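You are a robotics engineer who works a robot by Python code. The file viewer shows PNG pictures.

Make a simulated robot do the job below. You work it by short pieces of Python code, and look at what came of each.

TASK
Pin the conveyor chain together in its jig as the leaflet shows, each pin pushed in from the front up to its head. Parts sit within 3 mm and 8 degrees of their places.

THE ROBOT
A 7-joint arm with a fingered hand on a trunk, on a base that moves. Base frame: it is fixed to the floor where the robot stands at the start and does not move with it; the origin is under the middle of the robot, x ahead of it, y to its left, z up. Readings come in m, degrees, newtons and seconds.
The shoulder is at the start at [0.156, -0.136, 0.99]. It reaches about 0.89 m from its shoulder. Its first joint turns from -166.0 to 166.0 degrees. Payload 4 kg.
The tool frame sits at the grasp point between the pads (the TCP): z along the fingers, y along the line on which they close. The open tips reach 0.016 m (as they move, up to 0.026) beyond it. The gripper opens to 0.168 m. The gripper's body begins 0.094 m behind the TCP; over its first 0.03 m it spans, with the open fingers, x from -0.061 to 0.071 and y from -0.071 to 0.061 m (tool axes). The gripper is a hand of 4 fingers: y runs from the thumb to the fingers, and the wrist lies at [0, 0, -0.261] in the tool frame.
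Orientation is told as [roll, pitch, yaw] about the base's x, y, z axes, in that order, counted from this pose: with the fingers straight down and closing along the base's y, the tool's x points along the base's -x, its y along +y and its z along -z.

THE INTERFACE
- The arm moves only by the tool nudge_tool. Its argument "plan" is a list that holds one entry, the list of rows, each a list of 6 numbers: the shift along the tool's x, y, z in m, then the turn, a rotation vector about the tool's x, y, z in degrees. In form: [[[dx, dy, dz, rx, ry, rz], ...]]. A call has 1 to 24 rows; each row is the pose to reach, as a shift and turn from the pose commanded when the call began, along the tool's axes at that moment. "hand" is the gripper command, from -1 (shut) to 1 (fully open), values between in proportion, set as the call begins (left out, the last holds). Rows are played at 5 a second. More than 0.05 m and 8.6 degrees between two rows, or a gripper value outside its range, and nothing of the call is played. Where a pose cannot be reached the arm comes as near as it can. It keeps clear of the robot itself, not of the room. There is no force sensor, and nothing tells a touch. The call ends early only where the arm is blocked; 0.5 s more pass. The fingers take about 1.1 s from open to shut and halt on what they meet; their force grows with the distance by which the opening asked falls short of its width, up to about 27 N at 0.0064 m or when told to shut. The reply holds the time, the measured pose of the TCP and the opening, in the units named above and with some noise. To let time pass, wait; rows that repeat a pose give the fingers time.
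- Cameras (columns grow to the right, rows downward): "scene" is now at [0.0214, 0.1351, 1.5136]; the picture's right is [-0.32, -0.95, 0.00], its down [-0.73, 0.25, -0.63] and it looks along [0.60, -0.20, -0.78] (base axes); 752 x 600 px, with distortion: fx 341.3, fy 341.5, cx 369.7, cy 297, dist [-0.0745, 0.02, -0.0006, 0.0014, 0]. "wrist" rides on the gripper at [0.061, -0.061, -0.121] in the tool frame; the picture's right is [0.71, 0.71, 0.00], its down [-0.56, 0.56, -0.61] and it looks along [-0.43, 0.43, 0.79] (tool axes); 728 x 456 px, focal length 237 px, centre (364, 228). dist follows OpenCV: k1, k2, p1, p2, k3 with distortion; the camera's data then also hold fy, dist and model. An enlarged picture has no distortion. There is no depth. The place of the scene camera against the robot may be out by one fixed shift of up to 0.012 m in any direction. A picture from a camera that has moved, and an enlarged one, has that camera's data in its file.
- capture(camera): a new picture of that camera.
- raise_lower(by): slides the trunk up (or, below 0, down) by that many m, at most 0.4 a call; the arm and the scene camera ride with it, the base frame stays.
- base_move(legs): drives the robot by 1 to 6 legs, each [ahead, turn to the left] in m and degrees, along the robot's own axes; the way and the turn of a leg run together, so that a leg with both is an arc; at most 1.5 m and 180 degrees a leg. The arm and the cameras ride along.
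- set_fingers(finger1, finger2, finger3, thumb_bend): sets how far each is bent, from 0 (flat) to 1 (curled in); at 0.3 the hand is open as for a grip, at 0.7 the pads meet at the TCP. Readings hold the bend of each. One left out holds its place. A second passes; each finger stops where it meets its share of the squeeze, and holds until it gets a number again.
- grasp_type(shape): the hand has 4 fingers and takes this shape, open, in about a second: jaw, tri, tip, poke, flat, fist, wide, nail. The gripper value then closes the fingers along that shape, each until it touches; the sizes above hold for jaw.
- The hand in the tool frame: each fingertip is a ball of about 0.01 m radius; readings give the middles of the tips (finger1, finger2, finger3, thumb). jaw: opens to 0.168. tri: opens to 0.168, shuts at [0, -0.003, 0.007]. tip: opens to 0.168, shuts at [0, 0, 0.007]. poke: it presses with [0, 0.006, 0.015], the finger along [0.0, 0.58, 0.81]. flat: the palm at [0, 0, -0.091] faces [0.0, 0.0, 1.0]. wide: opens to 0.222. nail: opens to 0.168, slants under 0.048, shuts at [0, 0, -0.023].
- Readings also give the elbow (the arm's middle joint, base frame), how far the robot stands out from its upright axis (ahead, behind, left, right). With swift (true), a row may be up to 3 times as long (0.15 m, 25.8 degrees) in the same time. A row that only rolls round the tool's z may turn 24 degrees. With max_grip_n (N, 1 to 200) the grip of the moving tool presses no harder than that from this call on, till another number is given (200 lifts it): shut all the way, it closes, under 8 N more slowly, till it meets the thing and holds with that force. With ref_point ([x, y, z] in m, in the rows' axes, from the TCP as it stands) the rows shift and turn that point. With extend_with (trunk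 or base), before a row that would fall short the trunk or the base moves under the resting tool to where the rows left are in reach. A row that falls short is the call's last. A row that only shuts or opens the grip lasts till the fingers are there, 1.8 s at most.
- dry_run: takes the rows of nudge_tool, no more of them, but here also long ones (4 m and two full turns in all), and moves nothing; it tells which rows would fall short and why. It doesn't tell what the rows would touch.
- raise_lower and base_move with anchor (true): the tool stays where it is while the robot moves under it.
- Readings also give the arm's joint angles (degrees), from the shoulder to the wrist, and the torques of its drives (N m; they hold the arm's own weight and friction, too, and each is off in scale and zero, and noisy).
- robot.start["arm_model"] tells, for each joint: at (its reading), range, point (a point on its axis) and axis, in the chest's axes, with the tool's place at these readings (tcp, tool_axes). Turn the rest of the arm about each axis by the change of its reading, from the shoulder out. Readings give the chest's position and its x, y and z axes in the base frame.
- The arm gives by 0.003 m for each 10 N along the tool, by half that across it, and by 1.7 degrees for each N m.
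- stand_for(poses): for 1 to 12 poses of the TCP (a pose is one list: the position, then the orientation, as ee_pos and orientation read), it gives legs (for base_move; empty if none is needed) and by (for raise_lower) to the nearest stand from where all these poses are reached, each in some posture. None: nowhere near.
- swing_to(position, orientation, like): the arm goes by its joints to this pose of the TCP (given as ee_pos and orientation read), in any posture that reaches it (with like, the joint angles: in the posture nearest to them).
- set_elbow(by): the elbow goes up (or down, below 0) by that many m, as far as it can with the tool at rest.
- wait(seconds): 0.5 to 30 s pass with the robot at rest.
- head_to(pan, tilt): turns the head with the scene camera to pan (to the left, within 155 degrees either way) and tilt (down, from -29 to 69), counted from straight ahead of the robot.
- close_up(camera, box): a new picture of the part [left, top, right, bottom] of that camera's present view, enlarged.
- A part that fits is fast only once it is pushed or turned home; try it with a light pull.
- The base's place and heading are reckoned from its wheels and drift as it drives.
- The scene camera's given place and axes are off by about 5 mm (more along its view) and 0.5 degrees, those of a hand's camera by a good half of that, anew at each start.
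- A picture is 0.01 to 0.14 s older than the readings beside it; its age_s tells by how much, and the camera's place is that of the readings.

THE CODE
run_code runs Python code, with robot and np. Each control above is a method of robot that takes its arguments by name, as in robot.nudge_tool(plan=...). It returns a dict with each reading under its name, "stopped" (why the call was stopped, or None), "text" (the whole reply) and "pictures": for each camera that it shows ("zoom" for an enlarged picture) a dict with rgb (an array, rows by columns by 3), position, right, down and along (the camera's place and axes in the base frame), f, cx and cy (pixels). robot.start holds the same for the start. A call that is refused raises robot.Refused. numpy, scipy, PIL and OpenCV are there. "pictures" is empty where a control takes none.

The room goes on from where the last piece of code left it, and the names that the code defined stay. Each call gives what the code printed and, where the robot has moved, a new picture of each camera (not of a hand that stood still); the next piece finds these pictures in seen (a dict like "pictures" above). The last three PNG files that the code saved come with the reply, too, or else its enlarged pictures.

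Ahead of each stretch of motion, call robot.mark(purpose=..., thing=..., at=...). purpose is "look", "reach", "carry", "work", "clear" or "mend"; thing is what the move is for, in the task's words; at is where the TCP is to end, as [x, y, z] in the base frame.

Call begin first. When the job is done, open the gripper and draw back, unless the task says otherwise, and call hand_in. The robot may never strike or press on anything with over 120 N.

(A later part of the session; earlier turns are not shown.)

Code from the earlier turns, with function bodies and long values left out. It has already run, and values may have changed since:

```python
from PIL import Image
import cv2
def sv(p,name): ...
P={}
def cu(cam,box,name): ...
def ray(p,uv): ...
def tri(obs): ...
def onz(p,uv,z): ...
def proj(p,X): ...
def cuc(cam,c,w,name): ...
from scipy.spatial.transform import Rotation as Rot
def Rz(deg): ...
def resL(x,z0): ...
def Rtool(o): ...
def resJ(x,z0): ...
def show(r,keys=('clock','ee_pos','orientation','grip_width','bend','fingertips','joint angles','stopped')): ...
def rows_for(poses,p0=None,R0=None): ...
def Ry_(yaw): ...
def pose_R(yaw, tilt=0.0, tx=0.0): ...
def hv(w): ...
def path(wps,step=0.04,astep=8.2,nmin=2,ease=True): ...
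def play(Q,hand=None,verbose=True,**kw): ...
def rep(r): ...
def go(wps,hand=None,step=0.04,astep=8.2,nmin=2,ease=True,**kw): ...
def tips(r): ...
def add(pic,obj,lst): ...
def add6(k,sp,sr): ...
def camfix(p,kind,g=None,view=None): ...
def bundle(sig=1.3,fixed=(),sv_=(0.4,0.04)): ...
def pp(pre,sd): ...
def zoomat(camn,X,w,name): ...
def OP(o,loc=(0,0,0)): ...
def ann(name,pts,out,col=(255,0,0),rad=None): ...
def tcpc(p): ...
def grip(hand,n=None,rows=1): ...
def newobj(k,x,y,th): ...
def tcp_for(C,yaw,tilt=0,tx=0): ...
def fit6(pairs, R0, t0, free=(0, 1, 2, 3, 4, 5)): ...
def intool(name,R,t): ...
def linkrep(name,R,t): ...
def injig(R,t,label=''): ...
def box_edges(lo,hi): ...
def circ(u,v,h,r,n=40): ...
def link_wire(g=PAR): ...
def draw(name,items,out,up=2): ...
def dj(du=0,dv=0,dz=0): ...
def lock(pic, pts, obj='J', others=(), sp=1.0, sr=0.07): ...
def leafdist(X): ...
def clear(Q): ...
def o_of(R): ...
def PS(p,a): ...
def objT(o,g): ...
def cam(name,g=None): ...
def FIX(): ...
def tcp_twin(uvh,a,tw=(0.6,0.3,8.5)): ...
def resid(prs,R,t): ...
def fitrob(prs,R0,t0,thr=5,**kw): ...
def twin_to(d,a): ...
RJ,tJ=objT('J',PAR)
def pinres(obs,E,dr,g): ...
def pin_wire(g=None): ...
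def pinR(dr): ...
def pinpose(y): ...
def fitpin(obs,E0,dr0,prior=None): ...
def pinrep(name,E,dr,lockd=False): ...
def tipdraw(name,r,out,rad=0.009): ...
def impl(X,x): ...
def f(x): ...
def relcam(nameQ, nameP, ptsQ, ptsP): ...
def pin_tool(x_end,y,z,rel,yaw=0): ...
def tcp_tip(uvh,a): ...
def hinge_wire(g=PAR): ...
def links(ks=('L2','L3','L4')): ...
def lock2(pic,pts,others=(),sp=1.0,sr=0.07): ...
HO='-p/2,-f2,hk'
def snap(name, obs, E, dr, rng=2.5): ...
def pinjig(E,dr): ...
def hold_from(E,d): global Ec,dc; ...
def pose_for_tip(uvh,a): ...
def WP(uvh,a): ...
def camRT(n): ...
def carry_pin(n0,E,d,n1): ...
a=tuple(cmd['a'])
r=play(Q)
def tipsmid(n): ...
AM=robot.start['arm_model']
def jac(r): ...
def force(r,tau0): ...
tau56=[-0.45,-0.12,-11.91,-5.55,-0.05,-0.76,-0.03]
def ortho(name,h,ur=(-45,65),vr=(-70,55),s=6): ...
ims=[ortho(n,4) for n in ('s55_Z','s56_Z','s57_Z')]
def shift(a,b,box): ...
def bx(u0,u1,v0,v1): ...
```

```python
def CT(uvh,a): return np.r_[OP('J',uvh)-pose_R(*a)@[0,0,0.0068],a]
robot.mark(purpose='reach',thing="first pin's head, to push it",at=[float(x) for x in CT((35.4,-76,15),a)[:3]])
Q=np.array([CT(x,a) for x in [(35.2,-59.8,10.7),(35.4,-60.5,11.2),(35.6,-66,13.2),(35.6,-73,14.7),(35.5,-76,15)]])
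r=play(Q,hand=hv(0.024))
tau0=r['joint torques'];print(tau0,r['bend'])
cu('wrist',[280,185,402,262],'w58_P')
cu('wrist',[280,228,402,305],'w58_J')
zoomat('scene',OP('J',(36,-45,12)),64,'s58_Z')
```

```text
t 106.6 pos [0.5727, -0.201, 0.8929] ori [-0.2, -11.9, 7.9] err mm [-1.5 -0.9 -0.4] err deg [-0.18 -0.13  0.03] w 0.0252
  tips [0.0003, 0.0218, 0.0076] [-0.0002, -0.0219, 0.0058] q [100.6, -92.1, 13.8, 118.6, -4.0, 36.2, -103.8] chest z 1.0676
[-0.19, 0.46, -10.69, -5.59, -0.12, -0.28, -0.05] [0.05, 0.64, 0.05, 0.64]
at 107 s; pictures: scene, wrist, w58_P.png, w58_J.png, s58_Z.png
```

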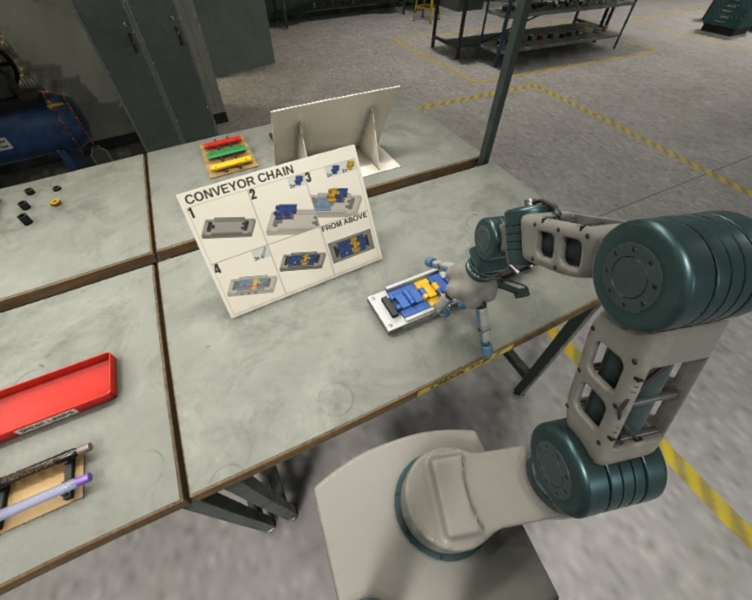

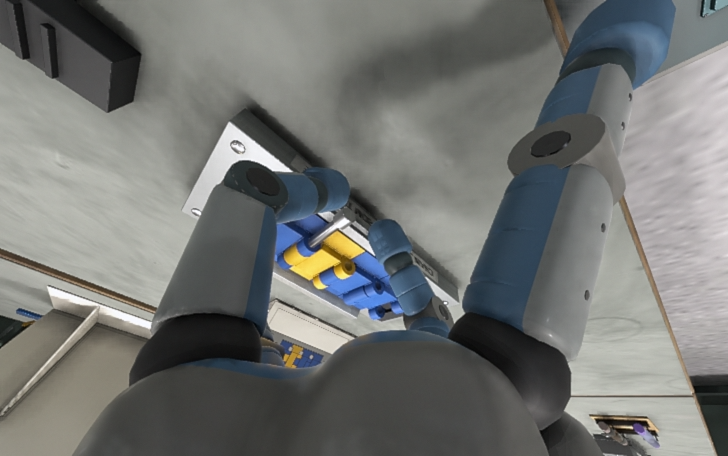

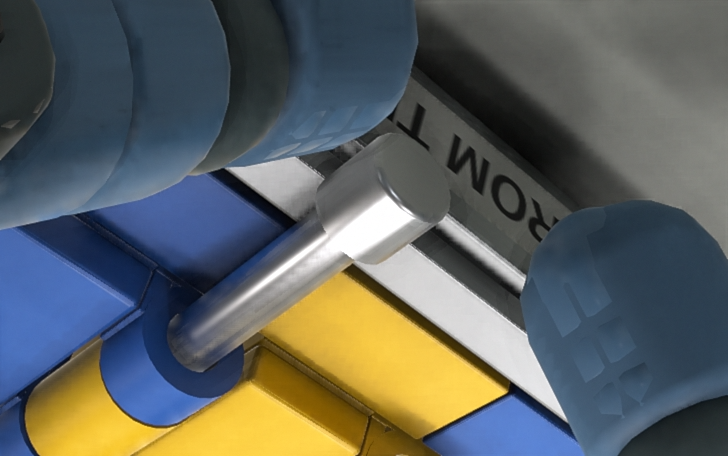

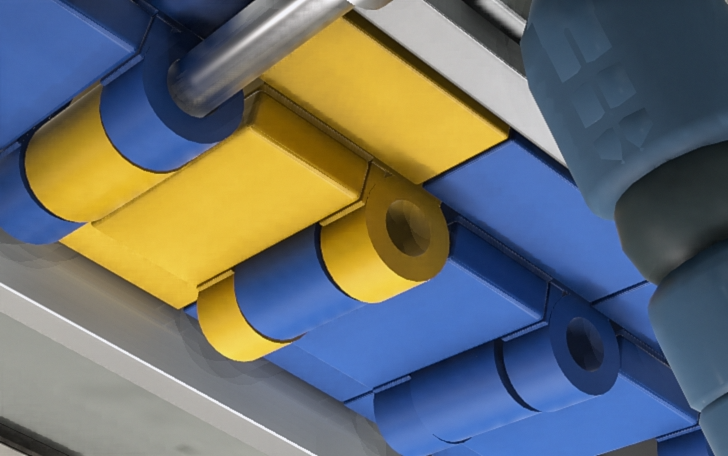

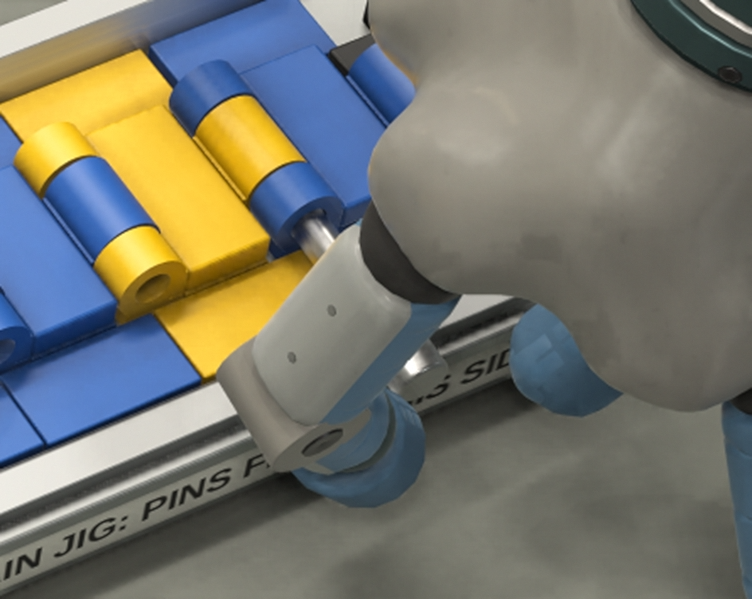

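```python
lock2('w58_J',[((408,227.5),'L3',HO),((585.5,344.5),'L2',HO)],others=('w58_P',))
lock2('s58_Z',[((153,287),'L3',HO)])
tipsmid('w58_P')
cw=cam('w58_P');cs=cam('s58_Z')
obs=[(cw,'end',[(392,132),(425,148),(446,180),(449,203),(436,222),(404,207),(377,172),(372,148)]),
     (cw,'head',[(345,163),(405,246)]),
     (cw,'sh',[(317,195),(330,237),(365,264)]),
     (cw,'shaft',[(290,229),(200,297),(330,282),(240,347)]),
     (cs,'shaft',[(305,250),(332,229)])]
E0=OP('J',(36.5,-63.5,9));d0=RJ@np.array([0,1,0.06]);d0/=np.linalg.norm(d0)
obs=snap('w58_P',obs[:4],E0,d0)+obs[4:]
E5,d5=fitpin(obs,E0,d0,prior=[1.5,1.5,2,2,3]);pinjig(E5,d5)
draw('w58_P',links()+[(pin_wire(),pinR(d5),E5,(255,0,0))],'o1.png')
draw('s58_Z',links()+[(pin_wire(),pinR(d5),E5,(255,0,0))],'o2.png')
```

```text
lock w58_J [-0.05  0.83 -0.   -0.   -0.    0.01] rms 0.47
  lock s58_Z [-0.02 -0.07  0.02 -0.    0.   -0.  ] rms 0.01
tips mid in jig [ 36.61 -76.13  13.84] cmd tips mid [ 35.5 -76.   15. ]
  pin rms 1.43 sd [0.22 0.32 0.44 0.32 0.61]
  in jig: end [ 36.96 -64.09   7.85] tip [ 36.44 -10.98  11.19] yaw(to +u) -0.56 pitch up 3.6
at 107 s; pictures: o1.png, o2.png
```

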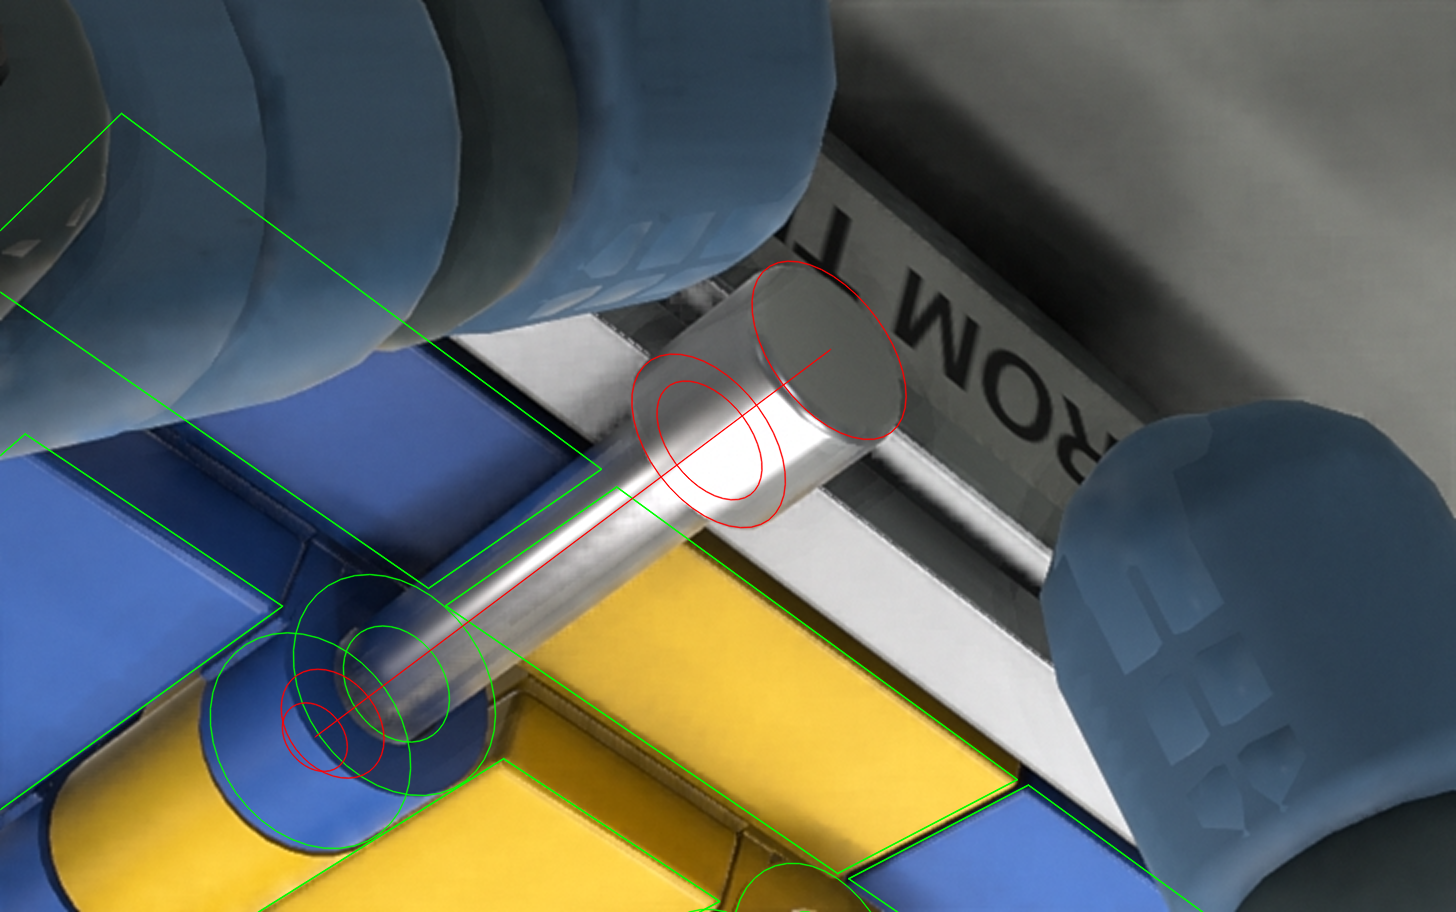

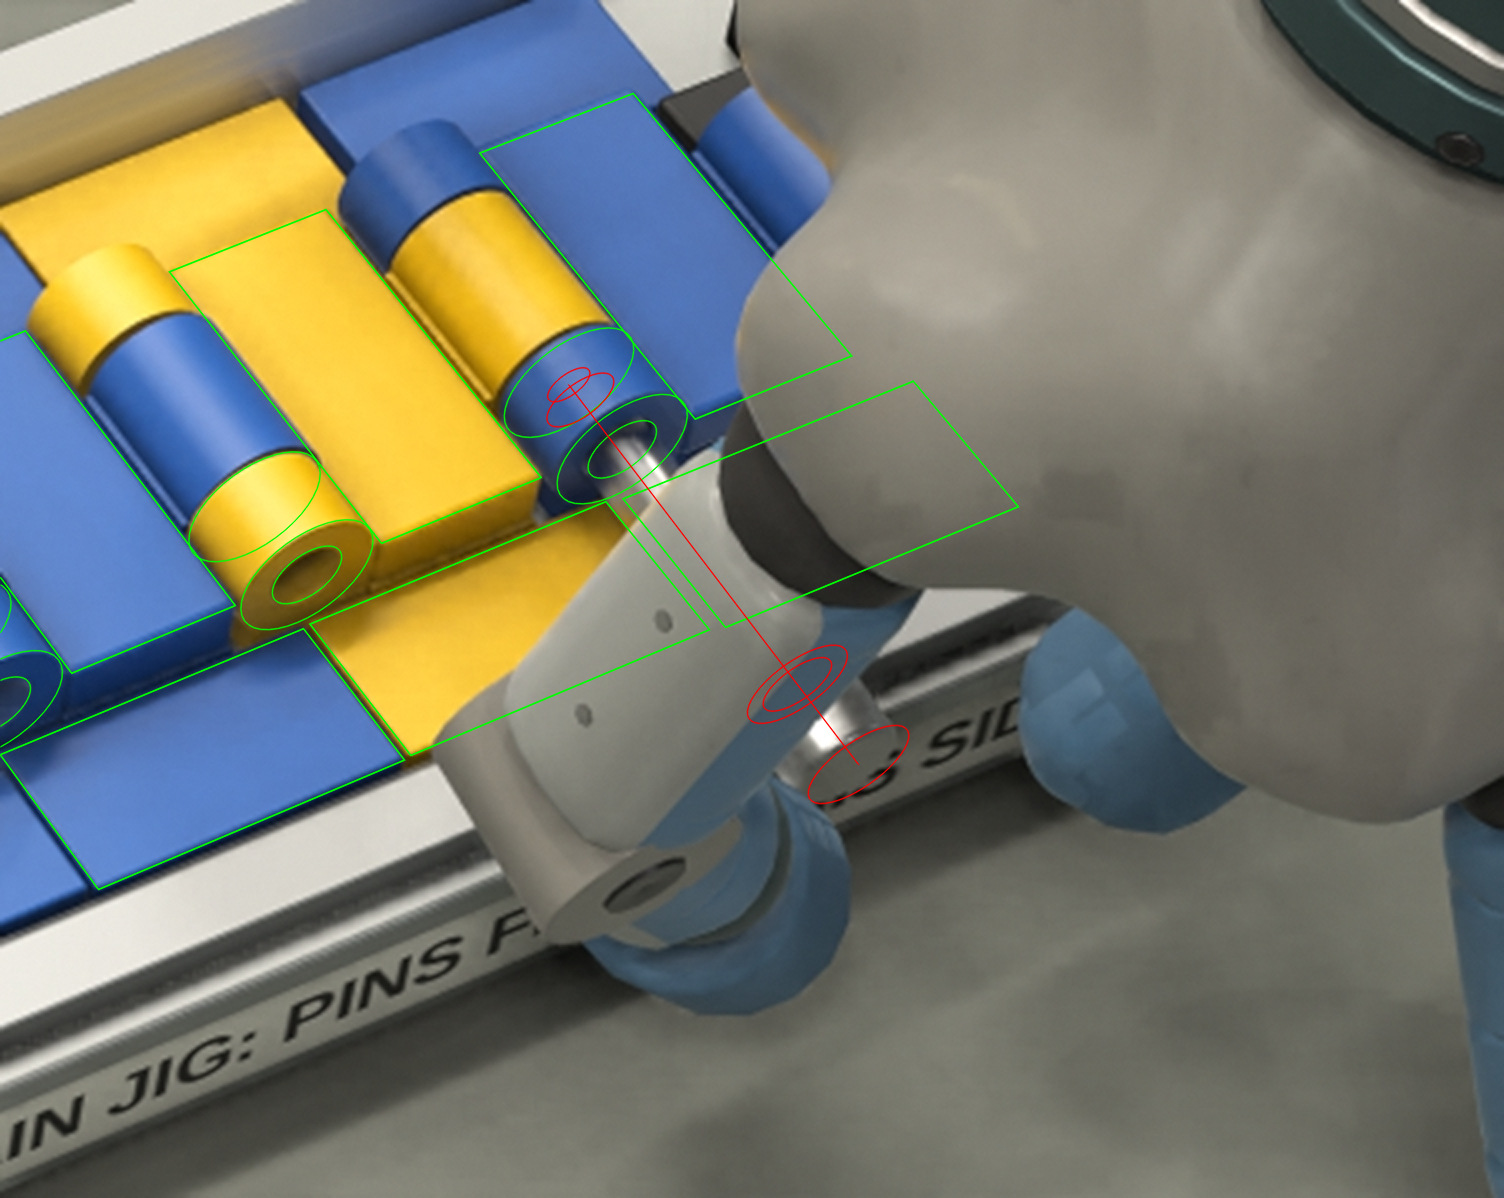

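```python
a=(7.83,-11.2,0)
Q=np.array([CT(x,a) for x in [(35.7,-76,12.3),(35.8,-75.8,10.3)]])
r=play(Q,hand=hv(0.001),max_grip_n=20)
tau0=r['joint torques'];print(tau0,r['bend']);print(((tips(r)-tJ)@RJ*1000).round(1))
cu('wrist',[280,185,402,262],'w59_P')
cu('wrist',[280,228,402,305],'w59_J')
zoomat('scene',OP('J',(36,-45,12)),64,'s59_Z')
```

```text
t 107.5 pos [0.573, -0.2014, 0.8885] ori [0.1, -11.4, 7.8] err mm [-1.5 -1.  -0.1] err deg [ 0.12 -0.18 -0.01] w 0.0058
  tips [0.0001, 0.0122, 0.0068] [0.0, -0.0128, 0.0066] q [100.2, -91.7, 14.5, 118.4, -4.1, 36.2, -103.8] chest z 1.0676
[0.32, 0.11, -11.25, -5.23, -0.04, -0.37, -0.05] [0.05, 0.69, 0.05, 0.69]
[[  36.2 -202.4    4.7]
 [  24.4  -77.5   10.2]
 [  36.5   40.6   53.5]
 [  49.4  -77.5   10.4]]
at 107 s; pictures: scene, wrist, w59_P.png, w59_J.png, s59_Z.png
```

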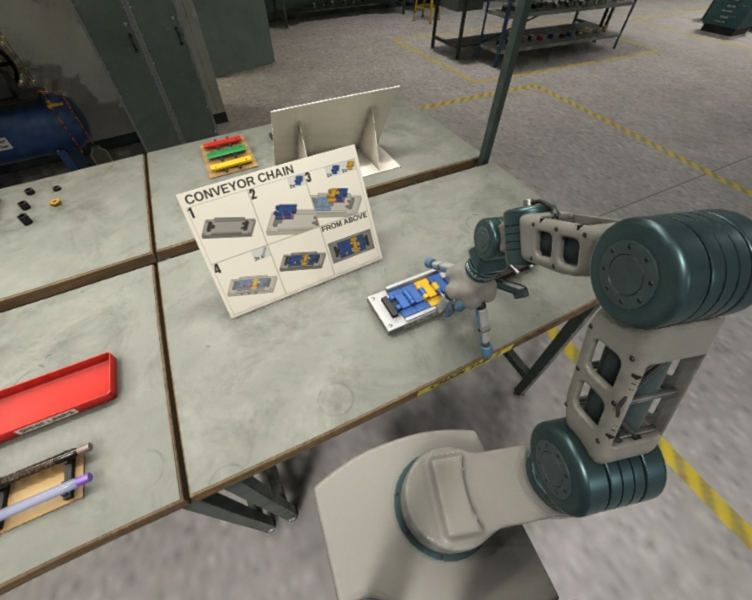

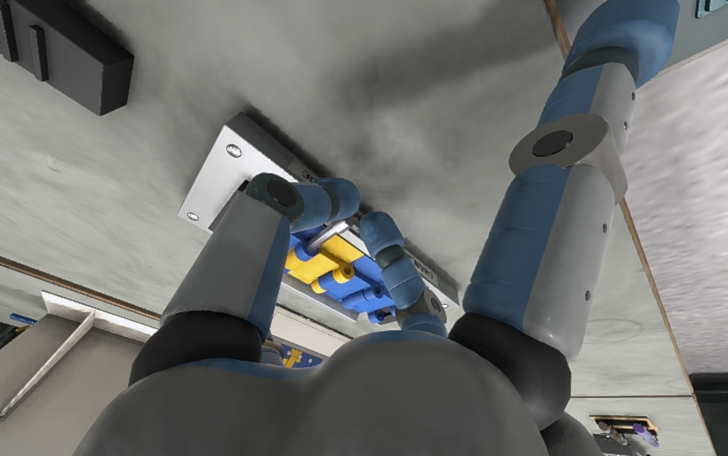

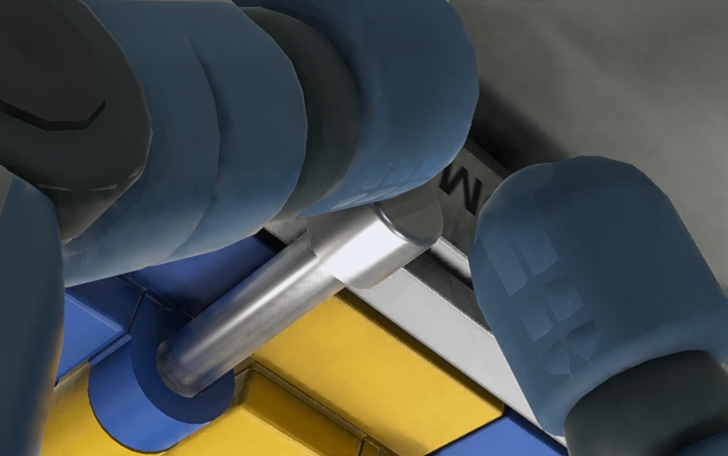

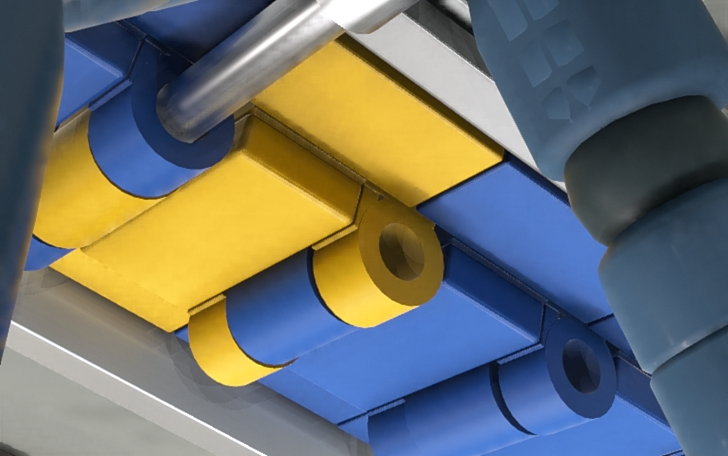

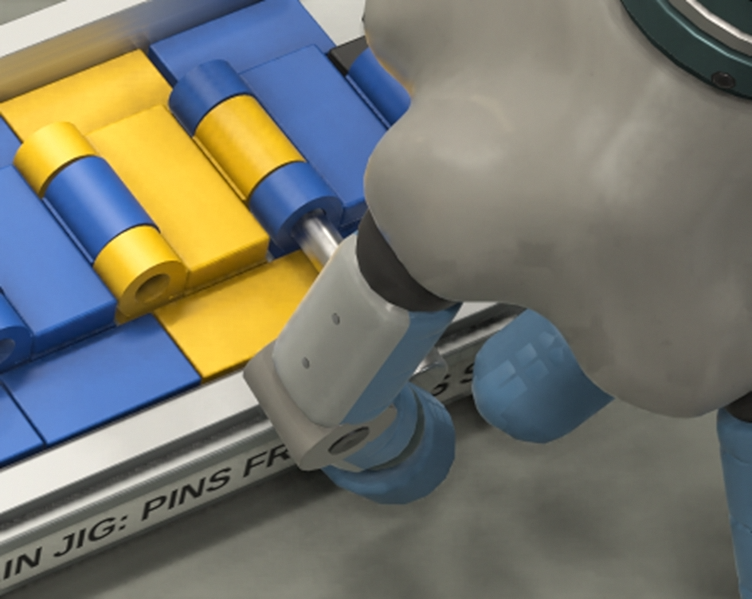

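```python
Q=np.array([CT(x,a) for x in [(35.8,-75.2,9.4),(35.8,-74.8,9.0)]])
r=play(Q,hand=-1,max_grip_n=20)
tau0=r['joint torques'];print(tau0,r['bend']);print(((tips(r)-tJ)@RJ*1000).round(1))
cu('wrist',[280,185,402,262],'w60_P')
cu('wrist',[280,228,402,305],'w60_J')
print([ (w_,hv(w_)) for w_ in (0,0.001,0.006,0.024)])
```

```text
t 108.4 pos [0.5738, -0.2008, 0.8881] ori [0.2, -11.3, 7.8] err mm [-1.7 -0.6  0.8] err deg [ 0.21 -0.07  0.01] w 0.0
  tips [-0.0006, 0.0071, 0.006] [-0.0002, -0.0057, 0.0043] q [100.1, -91.7, 14.6, 118.4, -4.1, 36.0, -103.7] chest z 1.0676
[-0.1, 0.1, -11.04, -5.28, -0.04, -0.33, -0.04] [0.13, 0.71, 0.13, 0.71]
[[  35.9 -191.5   -1.2]
 [  29.   -76.1   10.8]
 [  35.3   33.9   44.3]
 [  41.8  -76.8   12.3]]
[(0, -1.0), (0.001, -0.9880952380952381), (0.006, -0.9285714285714286), (0.024, -0.7142857142857143)]
at 108 s; pictures: scene, wrist, w60_P.png, w60_J.png
```

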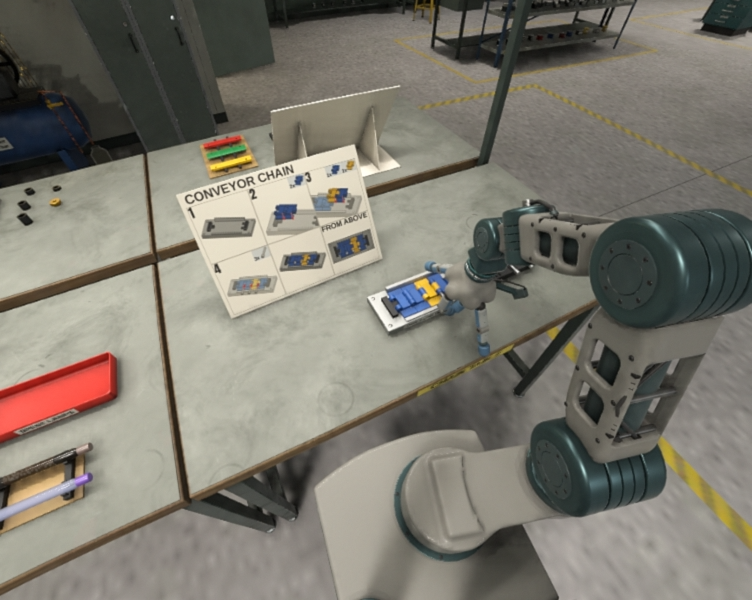

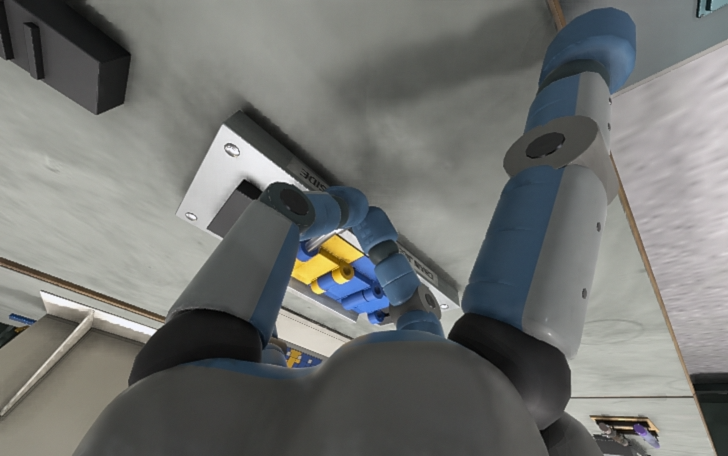

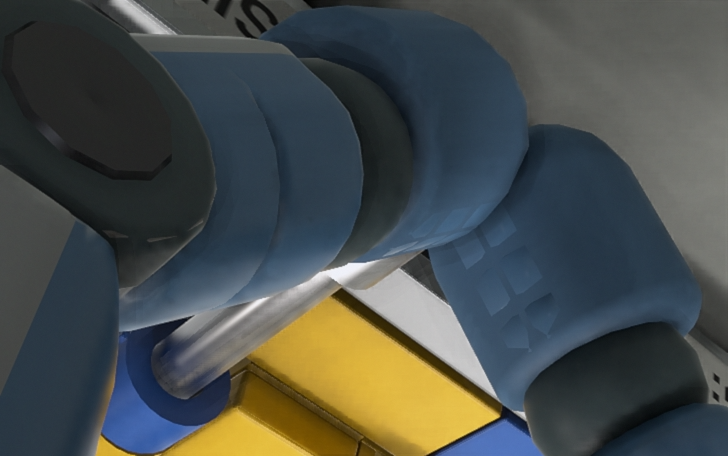

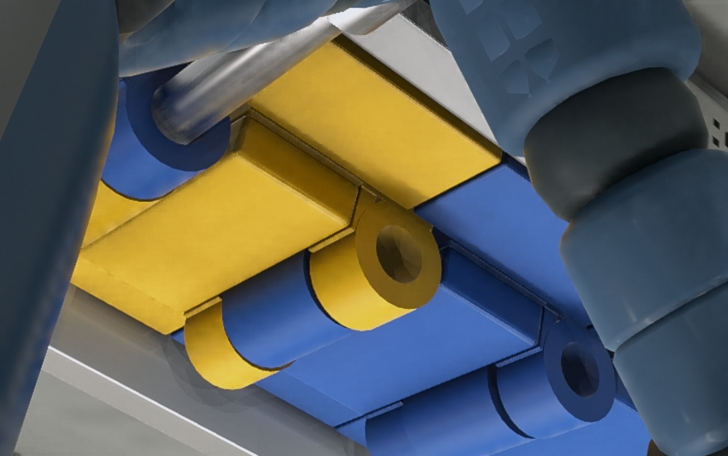

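```python
robot.mark(purpose='work',thing='push the first pin in up to its head',at=[float(x) for x in CT((35.8,-40,13.6),a)[:3]])
Q=np.array([CT(x,a) for x in [(35.8,-72,8.6),(35.8,-69.5,8.8),(35.8,-68.5,10.8),(35.8,-67.3,12.6),(35.8,-65.5,13.3),(35.8,-63.5,13.6)]])
r=play(Q)
print(r['joint torques'],r['bend']);print(((tips(r)-tJ)@RJ*1000).round(1));force(r,tau56)
cu('wrist',[280,185,402,262],'w61_P')
cu('wrist',[280,228,402,305],'w61_J')
zoomat('scene',OP('J',(36,-45,12)),64,'s61_Z')
```

```text
t 110.1 pos [0.5869, -0.1988, 0.8914] ori [0.1, -11.3, 7.8] err mm [ 0.2 -0.1 -0.5] err deg [ 0.11 -0.09 -0.01] w 0.0
  tips [-0.0006, 0.0071, 0.006] [-0.0002, -0.0063, 0.0064] q [100.0, -92.1, 16.0, 115.2, -4.0, 37.9, -103.1] chest z 1.0671
[-0.24, 0.5, -11.44, -5.63, -0.16, -0.42, -0.08] [0.28, 0.71, 0.28, 0.7]
[[  36.2 -157.2   -5.1]
 [  28.8  -62.9   14. ]
 [  36.6   31.    33.7]
 [  42.2  -63.2   13.5]]
force by hand on world (u,v,h) [-0.3 -1.1  0.6] resid [ 0.04  0.64  0.49 -0.39 -0.09  0.08 -0.05]
at 110 s; pictures: scene, wrist, w61_P.png, w61_J.png, s61_Z.png
```

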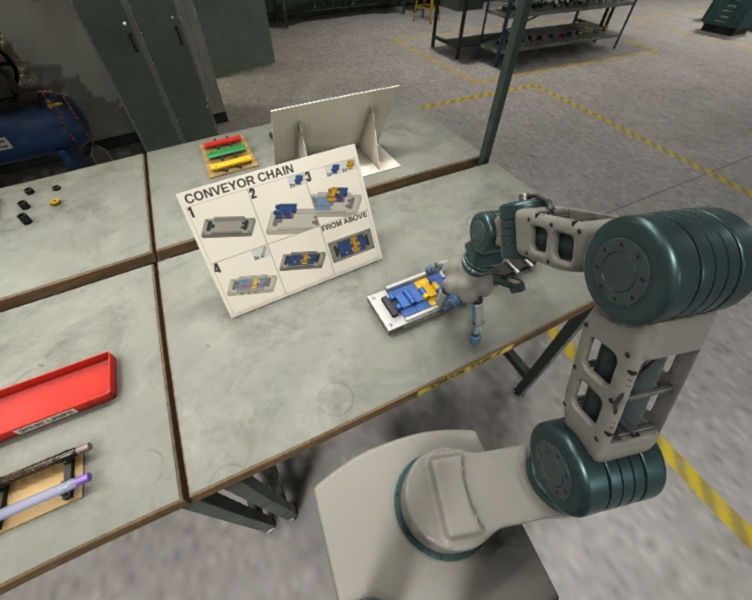

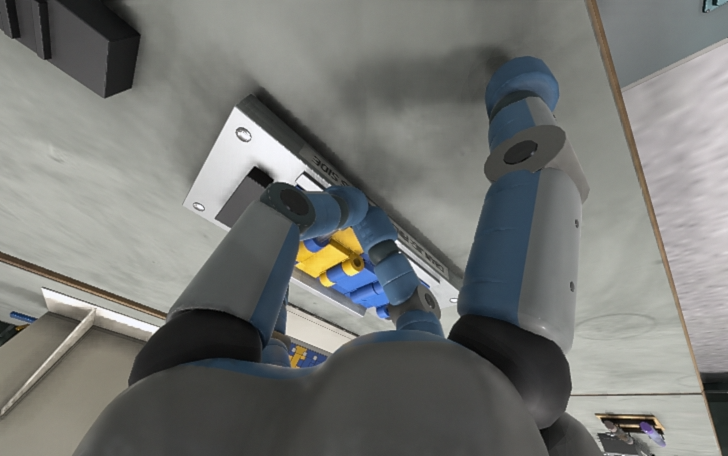

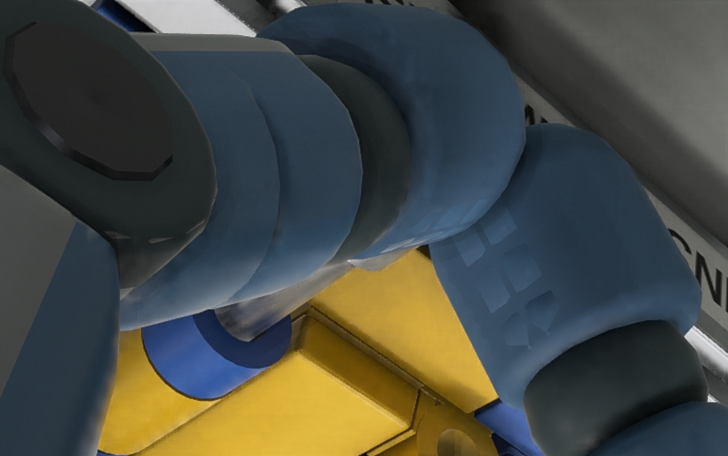

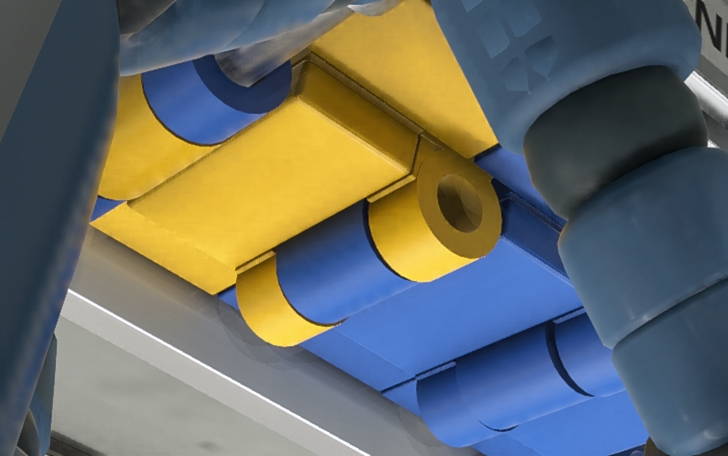

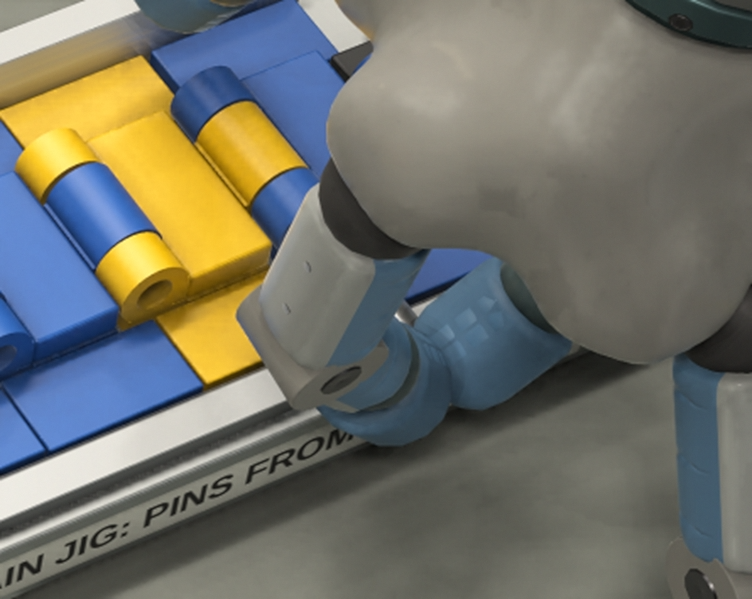

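```python
Q=np.array([CT(x,a) for x in [(35.8,-60.5,14.4),(35.8,-56,14.5),(35.8,-51,14.5),(35.8,-46.5,14.5),(35.8,-43,14.5),(35.8,-40.5,14.5),(35.8,-39,14.5)]])
r=play(Q)
print(r['joint torques'],r['bend']);print(((tips(r)-tJ)@RJ*1000).round(1));force(r,tau56)
cu('wrist',[280,185,402,262],'w62_P')
cu('wrist',[280,228,402,305],'w62_J')
zoomat('scene',OP('J',(36,-30,12)),64,'s62_Z')
```

```text
t 112.0 pos [0.6099, -0.194, 0.8923] ori [0.1, -11.3, 7.8] err mm [-1.1  1.4 -0.5] err deg [ 0.11 -0.09 -0.01] w 0.0
  tips [-0.0006, 0.0071, 0.006] [-0.0002, -0.0063, 0.0064] q [96.6, -89.9, 18.3, 111.5, -3.8, 39.2, -102.0] chest z 1.0672
[0.26, -0.27, -12.35, -5.54, -0.07, -0.7, -0.06] [0.28, 0.71, 0.28, 0.7]
[[  34.5 -133.8   -4.2]
 [  27.2  -39.4   14.9]
 [  34.9   54.4   34.6]
 [  40.6  -39.7   14.4]]
force by hand on world (u,v,h) [-0.  -0.7  1.3] resid [ 0.54 -0.21 -0.05  0.09 -0.04 -0.06 -0.03]
at 112 s; pictures: scene, wrist, w62_P.png, w62_J.png, s62_Z.png
```

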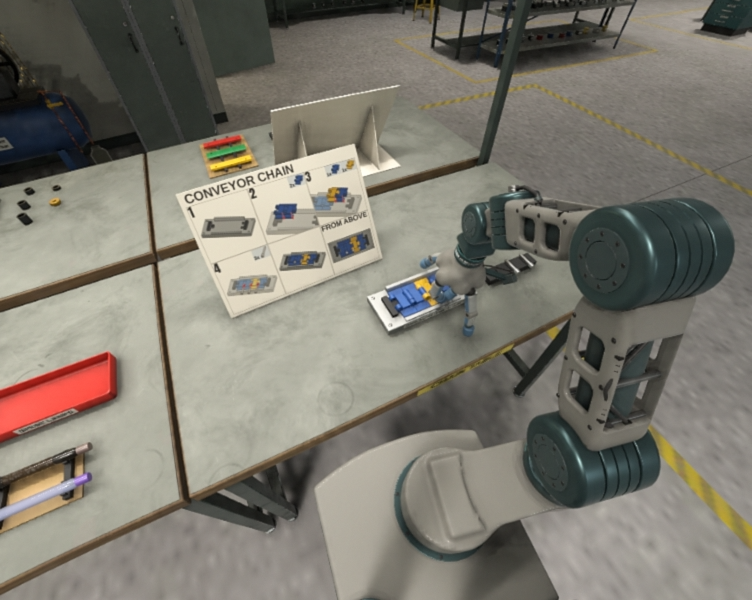

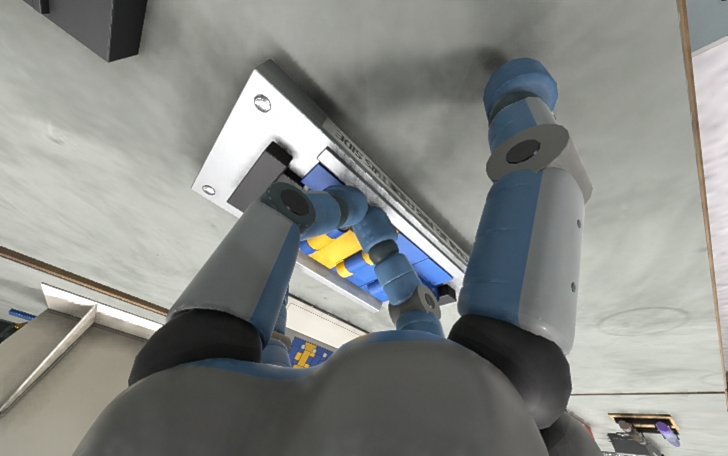

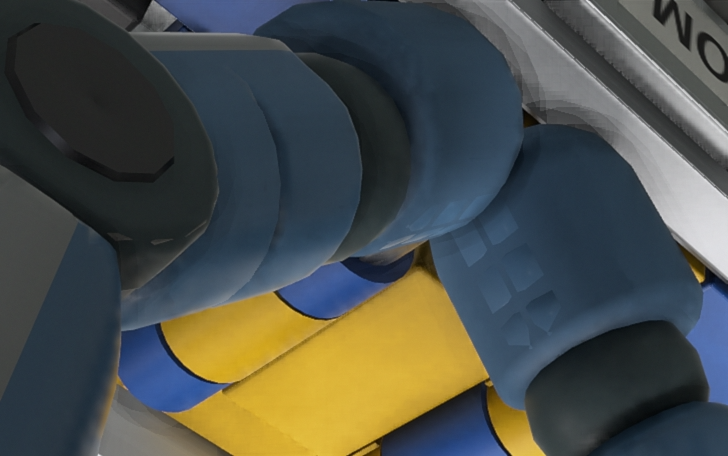

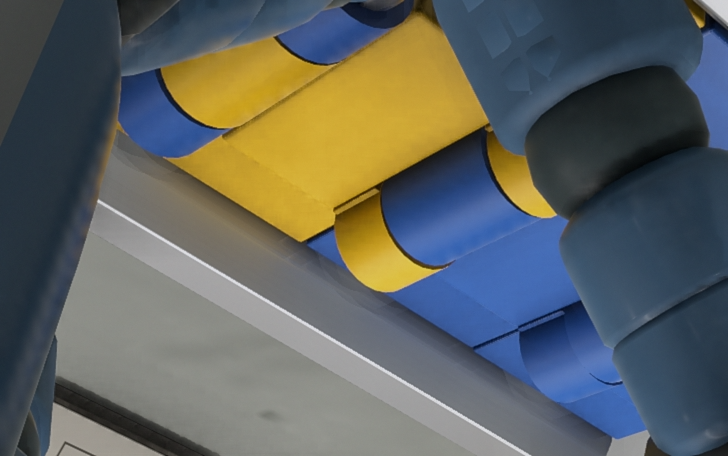

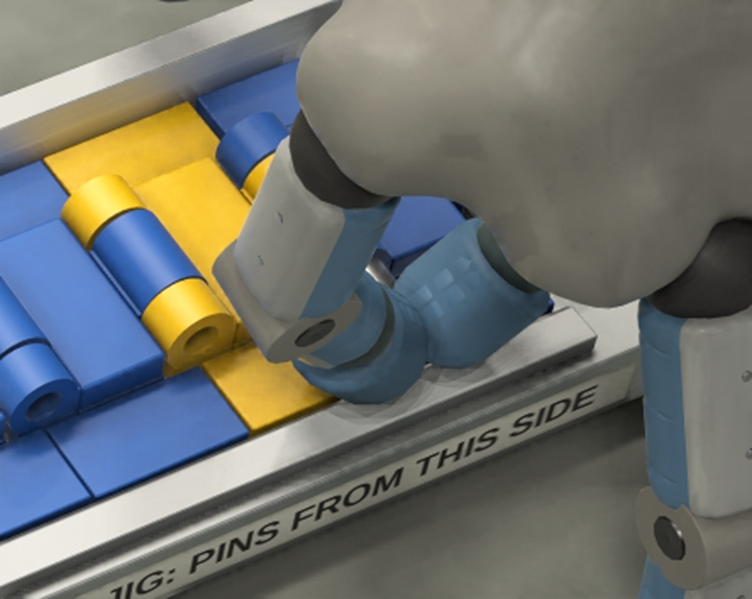

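```python
tau62=r['joint torques']
Q=np.array([CT(x,a) for x in [(36.2,-37,14.3),(36.3,-35.3,14.2),(36.3,-34,14.2)]])
r=play(Q)
print(r['joint torques'],r['bend']);print(((tips(r)-tJ)@RJ*1000).round(1));force(r,tau62)
cu('wrist',[280,185,402,262],'w63_P')
zoomat('scene',OP('J',(36,-30,12)),64,'s63_Z')
```

```text
t 113.1 pos [0.6112, -0.1954, 0.8925] ori [0.2, -11.0, 7.8] err mm [-4.8 -0.2  0. ] err deg [0.17 0.22 0.01] w 0.0
  tips [-0.0006, 0.0071, 0.006] [-0.0001, -0.0065, 0.0053] q [96.1, -89.3, 18.7, 110.9, -3.8, 39.7, -101.9] chest z 1.0648
[-1.95, -0.1, -12.18, -7.86, -0.34, -2.34, -0.07] [0.27, 0.71, 0.27, 0.7]
[[  35.  -135.    -2.8]
 [  28.7  -38.4   15.1]
 [  36.1   57.    35.1]
 [  42.3  -39.    15.7]]
force by hand on world (u,v,h) [ 0.4  7.4 -3. ] resid [-0.55  0.62  0.21 -0.22 -0.01  0.08 -0.01]
at 113 s; pictures: scene, wrist, w63_P.png, s63_Z.png
```

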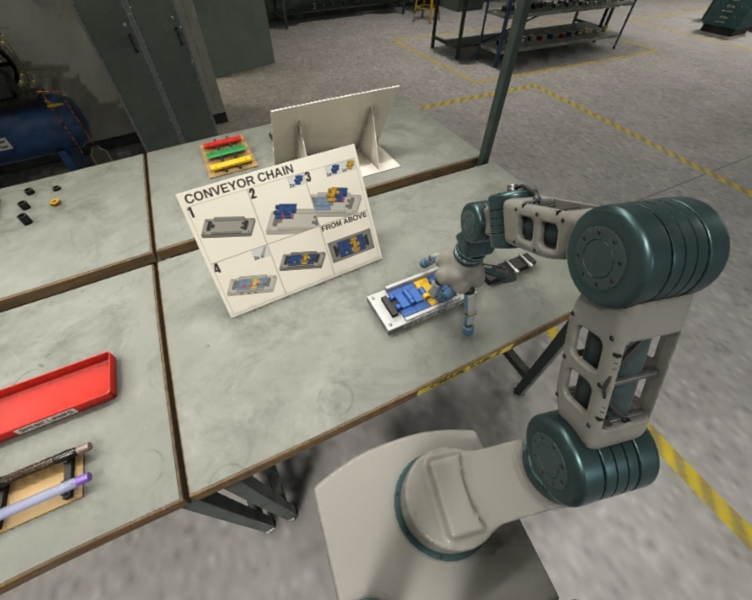

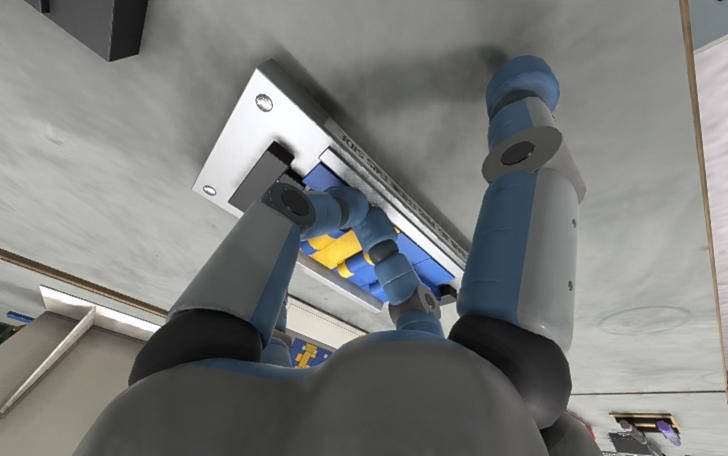

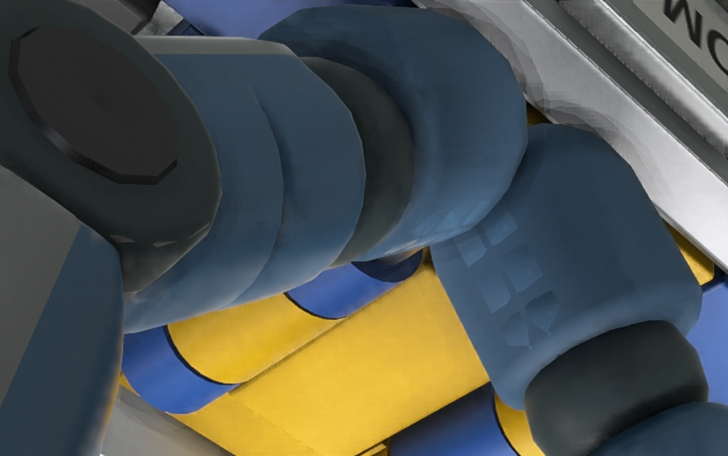

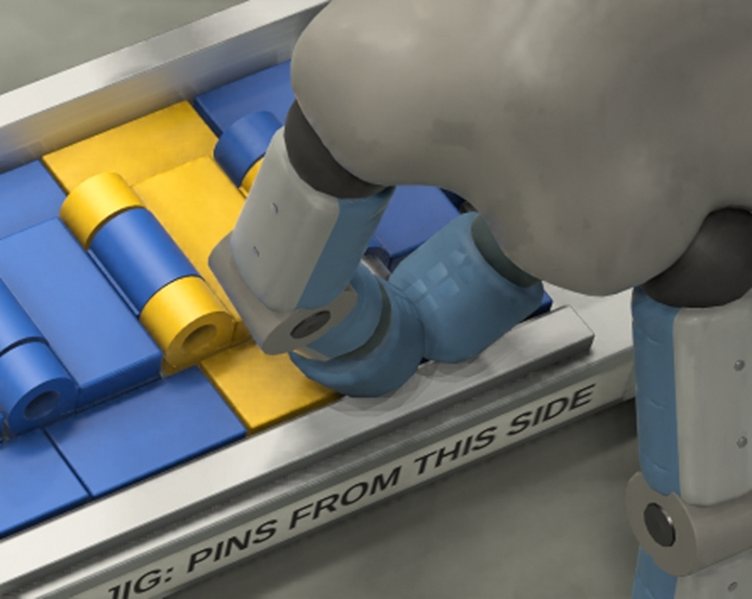

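```python
Q=np.array([CT(x,a) for x in [(36.3,-31.5,14.2),(36.3,-29,14.2),(36.3,-27.5,14.2)]])
r=play(Q)
print(r['joint torques'],r['bend']);print(((tips(r)-tJ)@RJ*1000).round(1));force(r,tau62)
cu('wrist',[280,185,402,262],'w64_P')
zoomat('scene',OP('J',(36,-30,12)),64,'s64_Z')
```

```text
t 113.8 pos [0.6116, -0.196, 0.8928] ori [0.3, -10.6, 7.6] err mm [-10.8  -1.7   0.3] err deg [ 0.21  0.63 -0.17] w 0.0
  tips [-0.0006, 0.0071, 0.006] [-0.0001, -0.0065, 0.0053] q [95.5, -88.9, 19.1, 110.4, -3.7, 40.4, -101.7] chest z 1.0658
[-5.04, -1.07, -12.95, -10.93, -0.9, -4.74, 0.0] [0.27, 0.71, 0.27, 0.7]
[[  35.3 -134.9   -1.8]
 [  29.4  -38.1   15.4]
 [  37.1   57.4   34.7]
 [  43.   -38.7   16. ]]
force by hand on world (u,v,h) [ 0.1 17.5 -5.7] resid [-1.02  0.66  0.01 -0.09  0.05  0.09  0.06]
at 114 s; pictures: scene, wrist, w64_P.png, s64_Z.png
```

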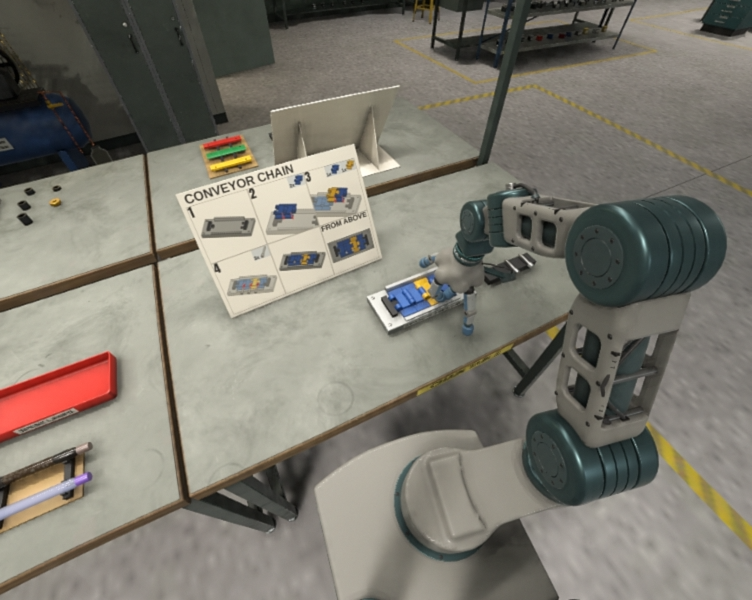

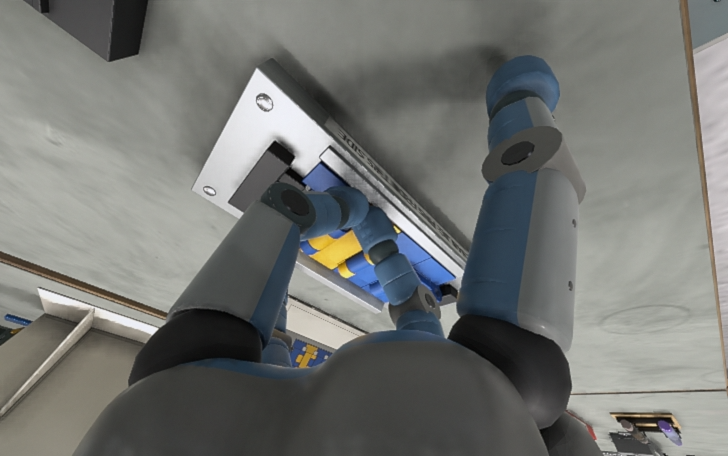

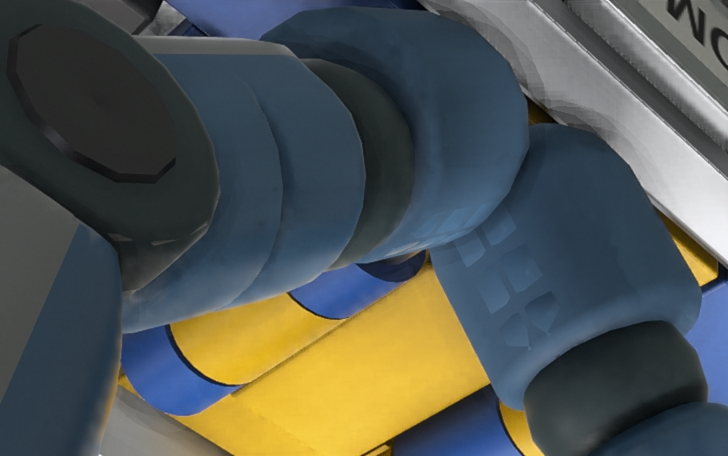

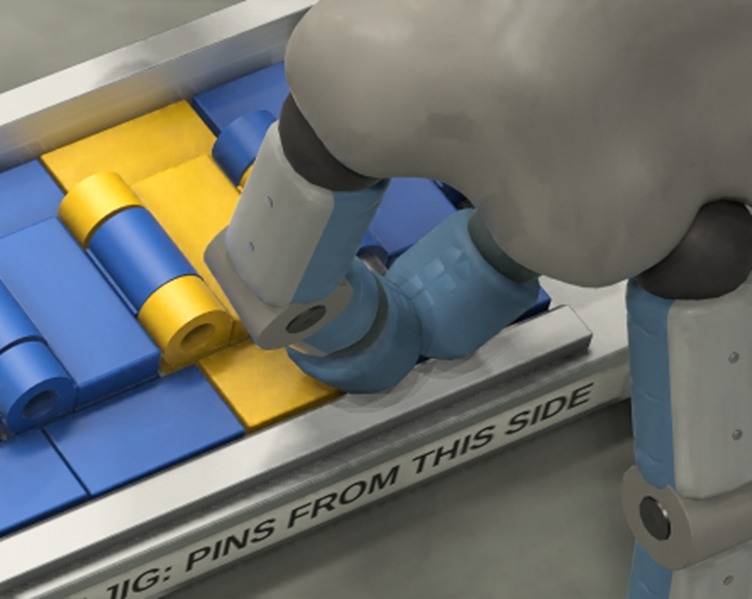

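```python
robot.mark(purpose='work',thing='check the first pin with a light pull',at=[float(x) for x in CT((36.3,-31,14.6),a)[:3]])
Q=np.array([CT(x,a) for x in [(36.3,-35,14.4),(36.3,-40.5,14.8)]])
r=play(Q)
Q=np.array([CT(x,a) for x in [(36.3,-40.5,15.2),(36.3,-35,15.2),(36.3,-30.7,15.0)]])
r=play(Q,hand=hv(0.024))
print(r['joint torques'],r['bend']);print(((tips(r)-tJ)@RJ*1000).round(1));force(r,tau62)
cu('wrist',[280,185,402,262],'w65_P')
cu('wrist',[280,228,402,305],'w65_J')
zoomat('scene',OP('J',(36,-30,12)),64,'s65_Z')
```

```text
t 114.7 pos [0.6087, -0.1944, 0.8932] ori [0.1, -11.4, 7.9] err mm [-0.9  1.7  0.1] err deg [ 0.12 -0.18  0.09] w 0.0
  tips [-0.0006, 0.0071, 0.006] [-0.0001, -0.0065, 0.0053] q [96.4, -89.6, 18.0, 111.9, -3.8, 39.0, -102.1] chest z 1.0664
t 116.3 pos [0.619, -0.1952, 0.8932] ori [0.1, -11.2, 7.8] err mm [-0.3 -0.5 -0.1] err deg [ 0.1   0.01 -0.01] w 0.0247
  tips [0.0, 0.0212, 0.0063] [-0.0003, -0.0208, 0.006] q [95.0, -88.4, 19.0, 110.3, -3.8, 39.7, -101.7] chest z 1.0664
[0.06, 0.02, -12.31, -5.41, 0.01, -0.42, -0.03] [0.04, 0.64, 0.05, 0.64]
[[  36.4 -155.9   10.8]
 [  15.5  -31.1   15.4]
 [  37.1   87.4   57.4]
 [  57.5  -30.9   15.7]]
force by hand on world (u,v,h) [-0.  -1.   0.5] resid [-0.45  0.2   0.08 -0.12  0.03  0.06  0.03]
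at 116 s; pictures: scene, wrist, w65_P.png, w65_J.png, s65_Z.png
```

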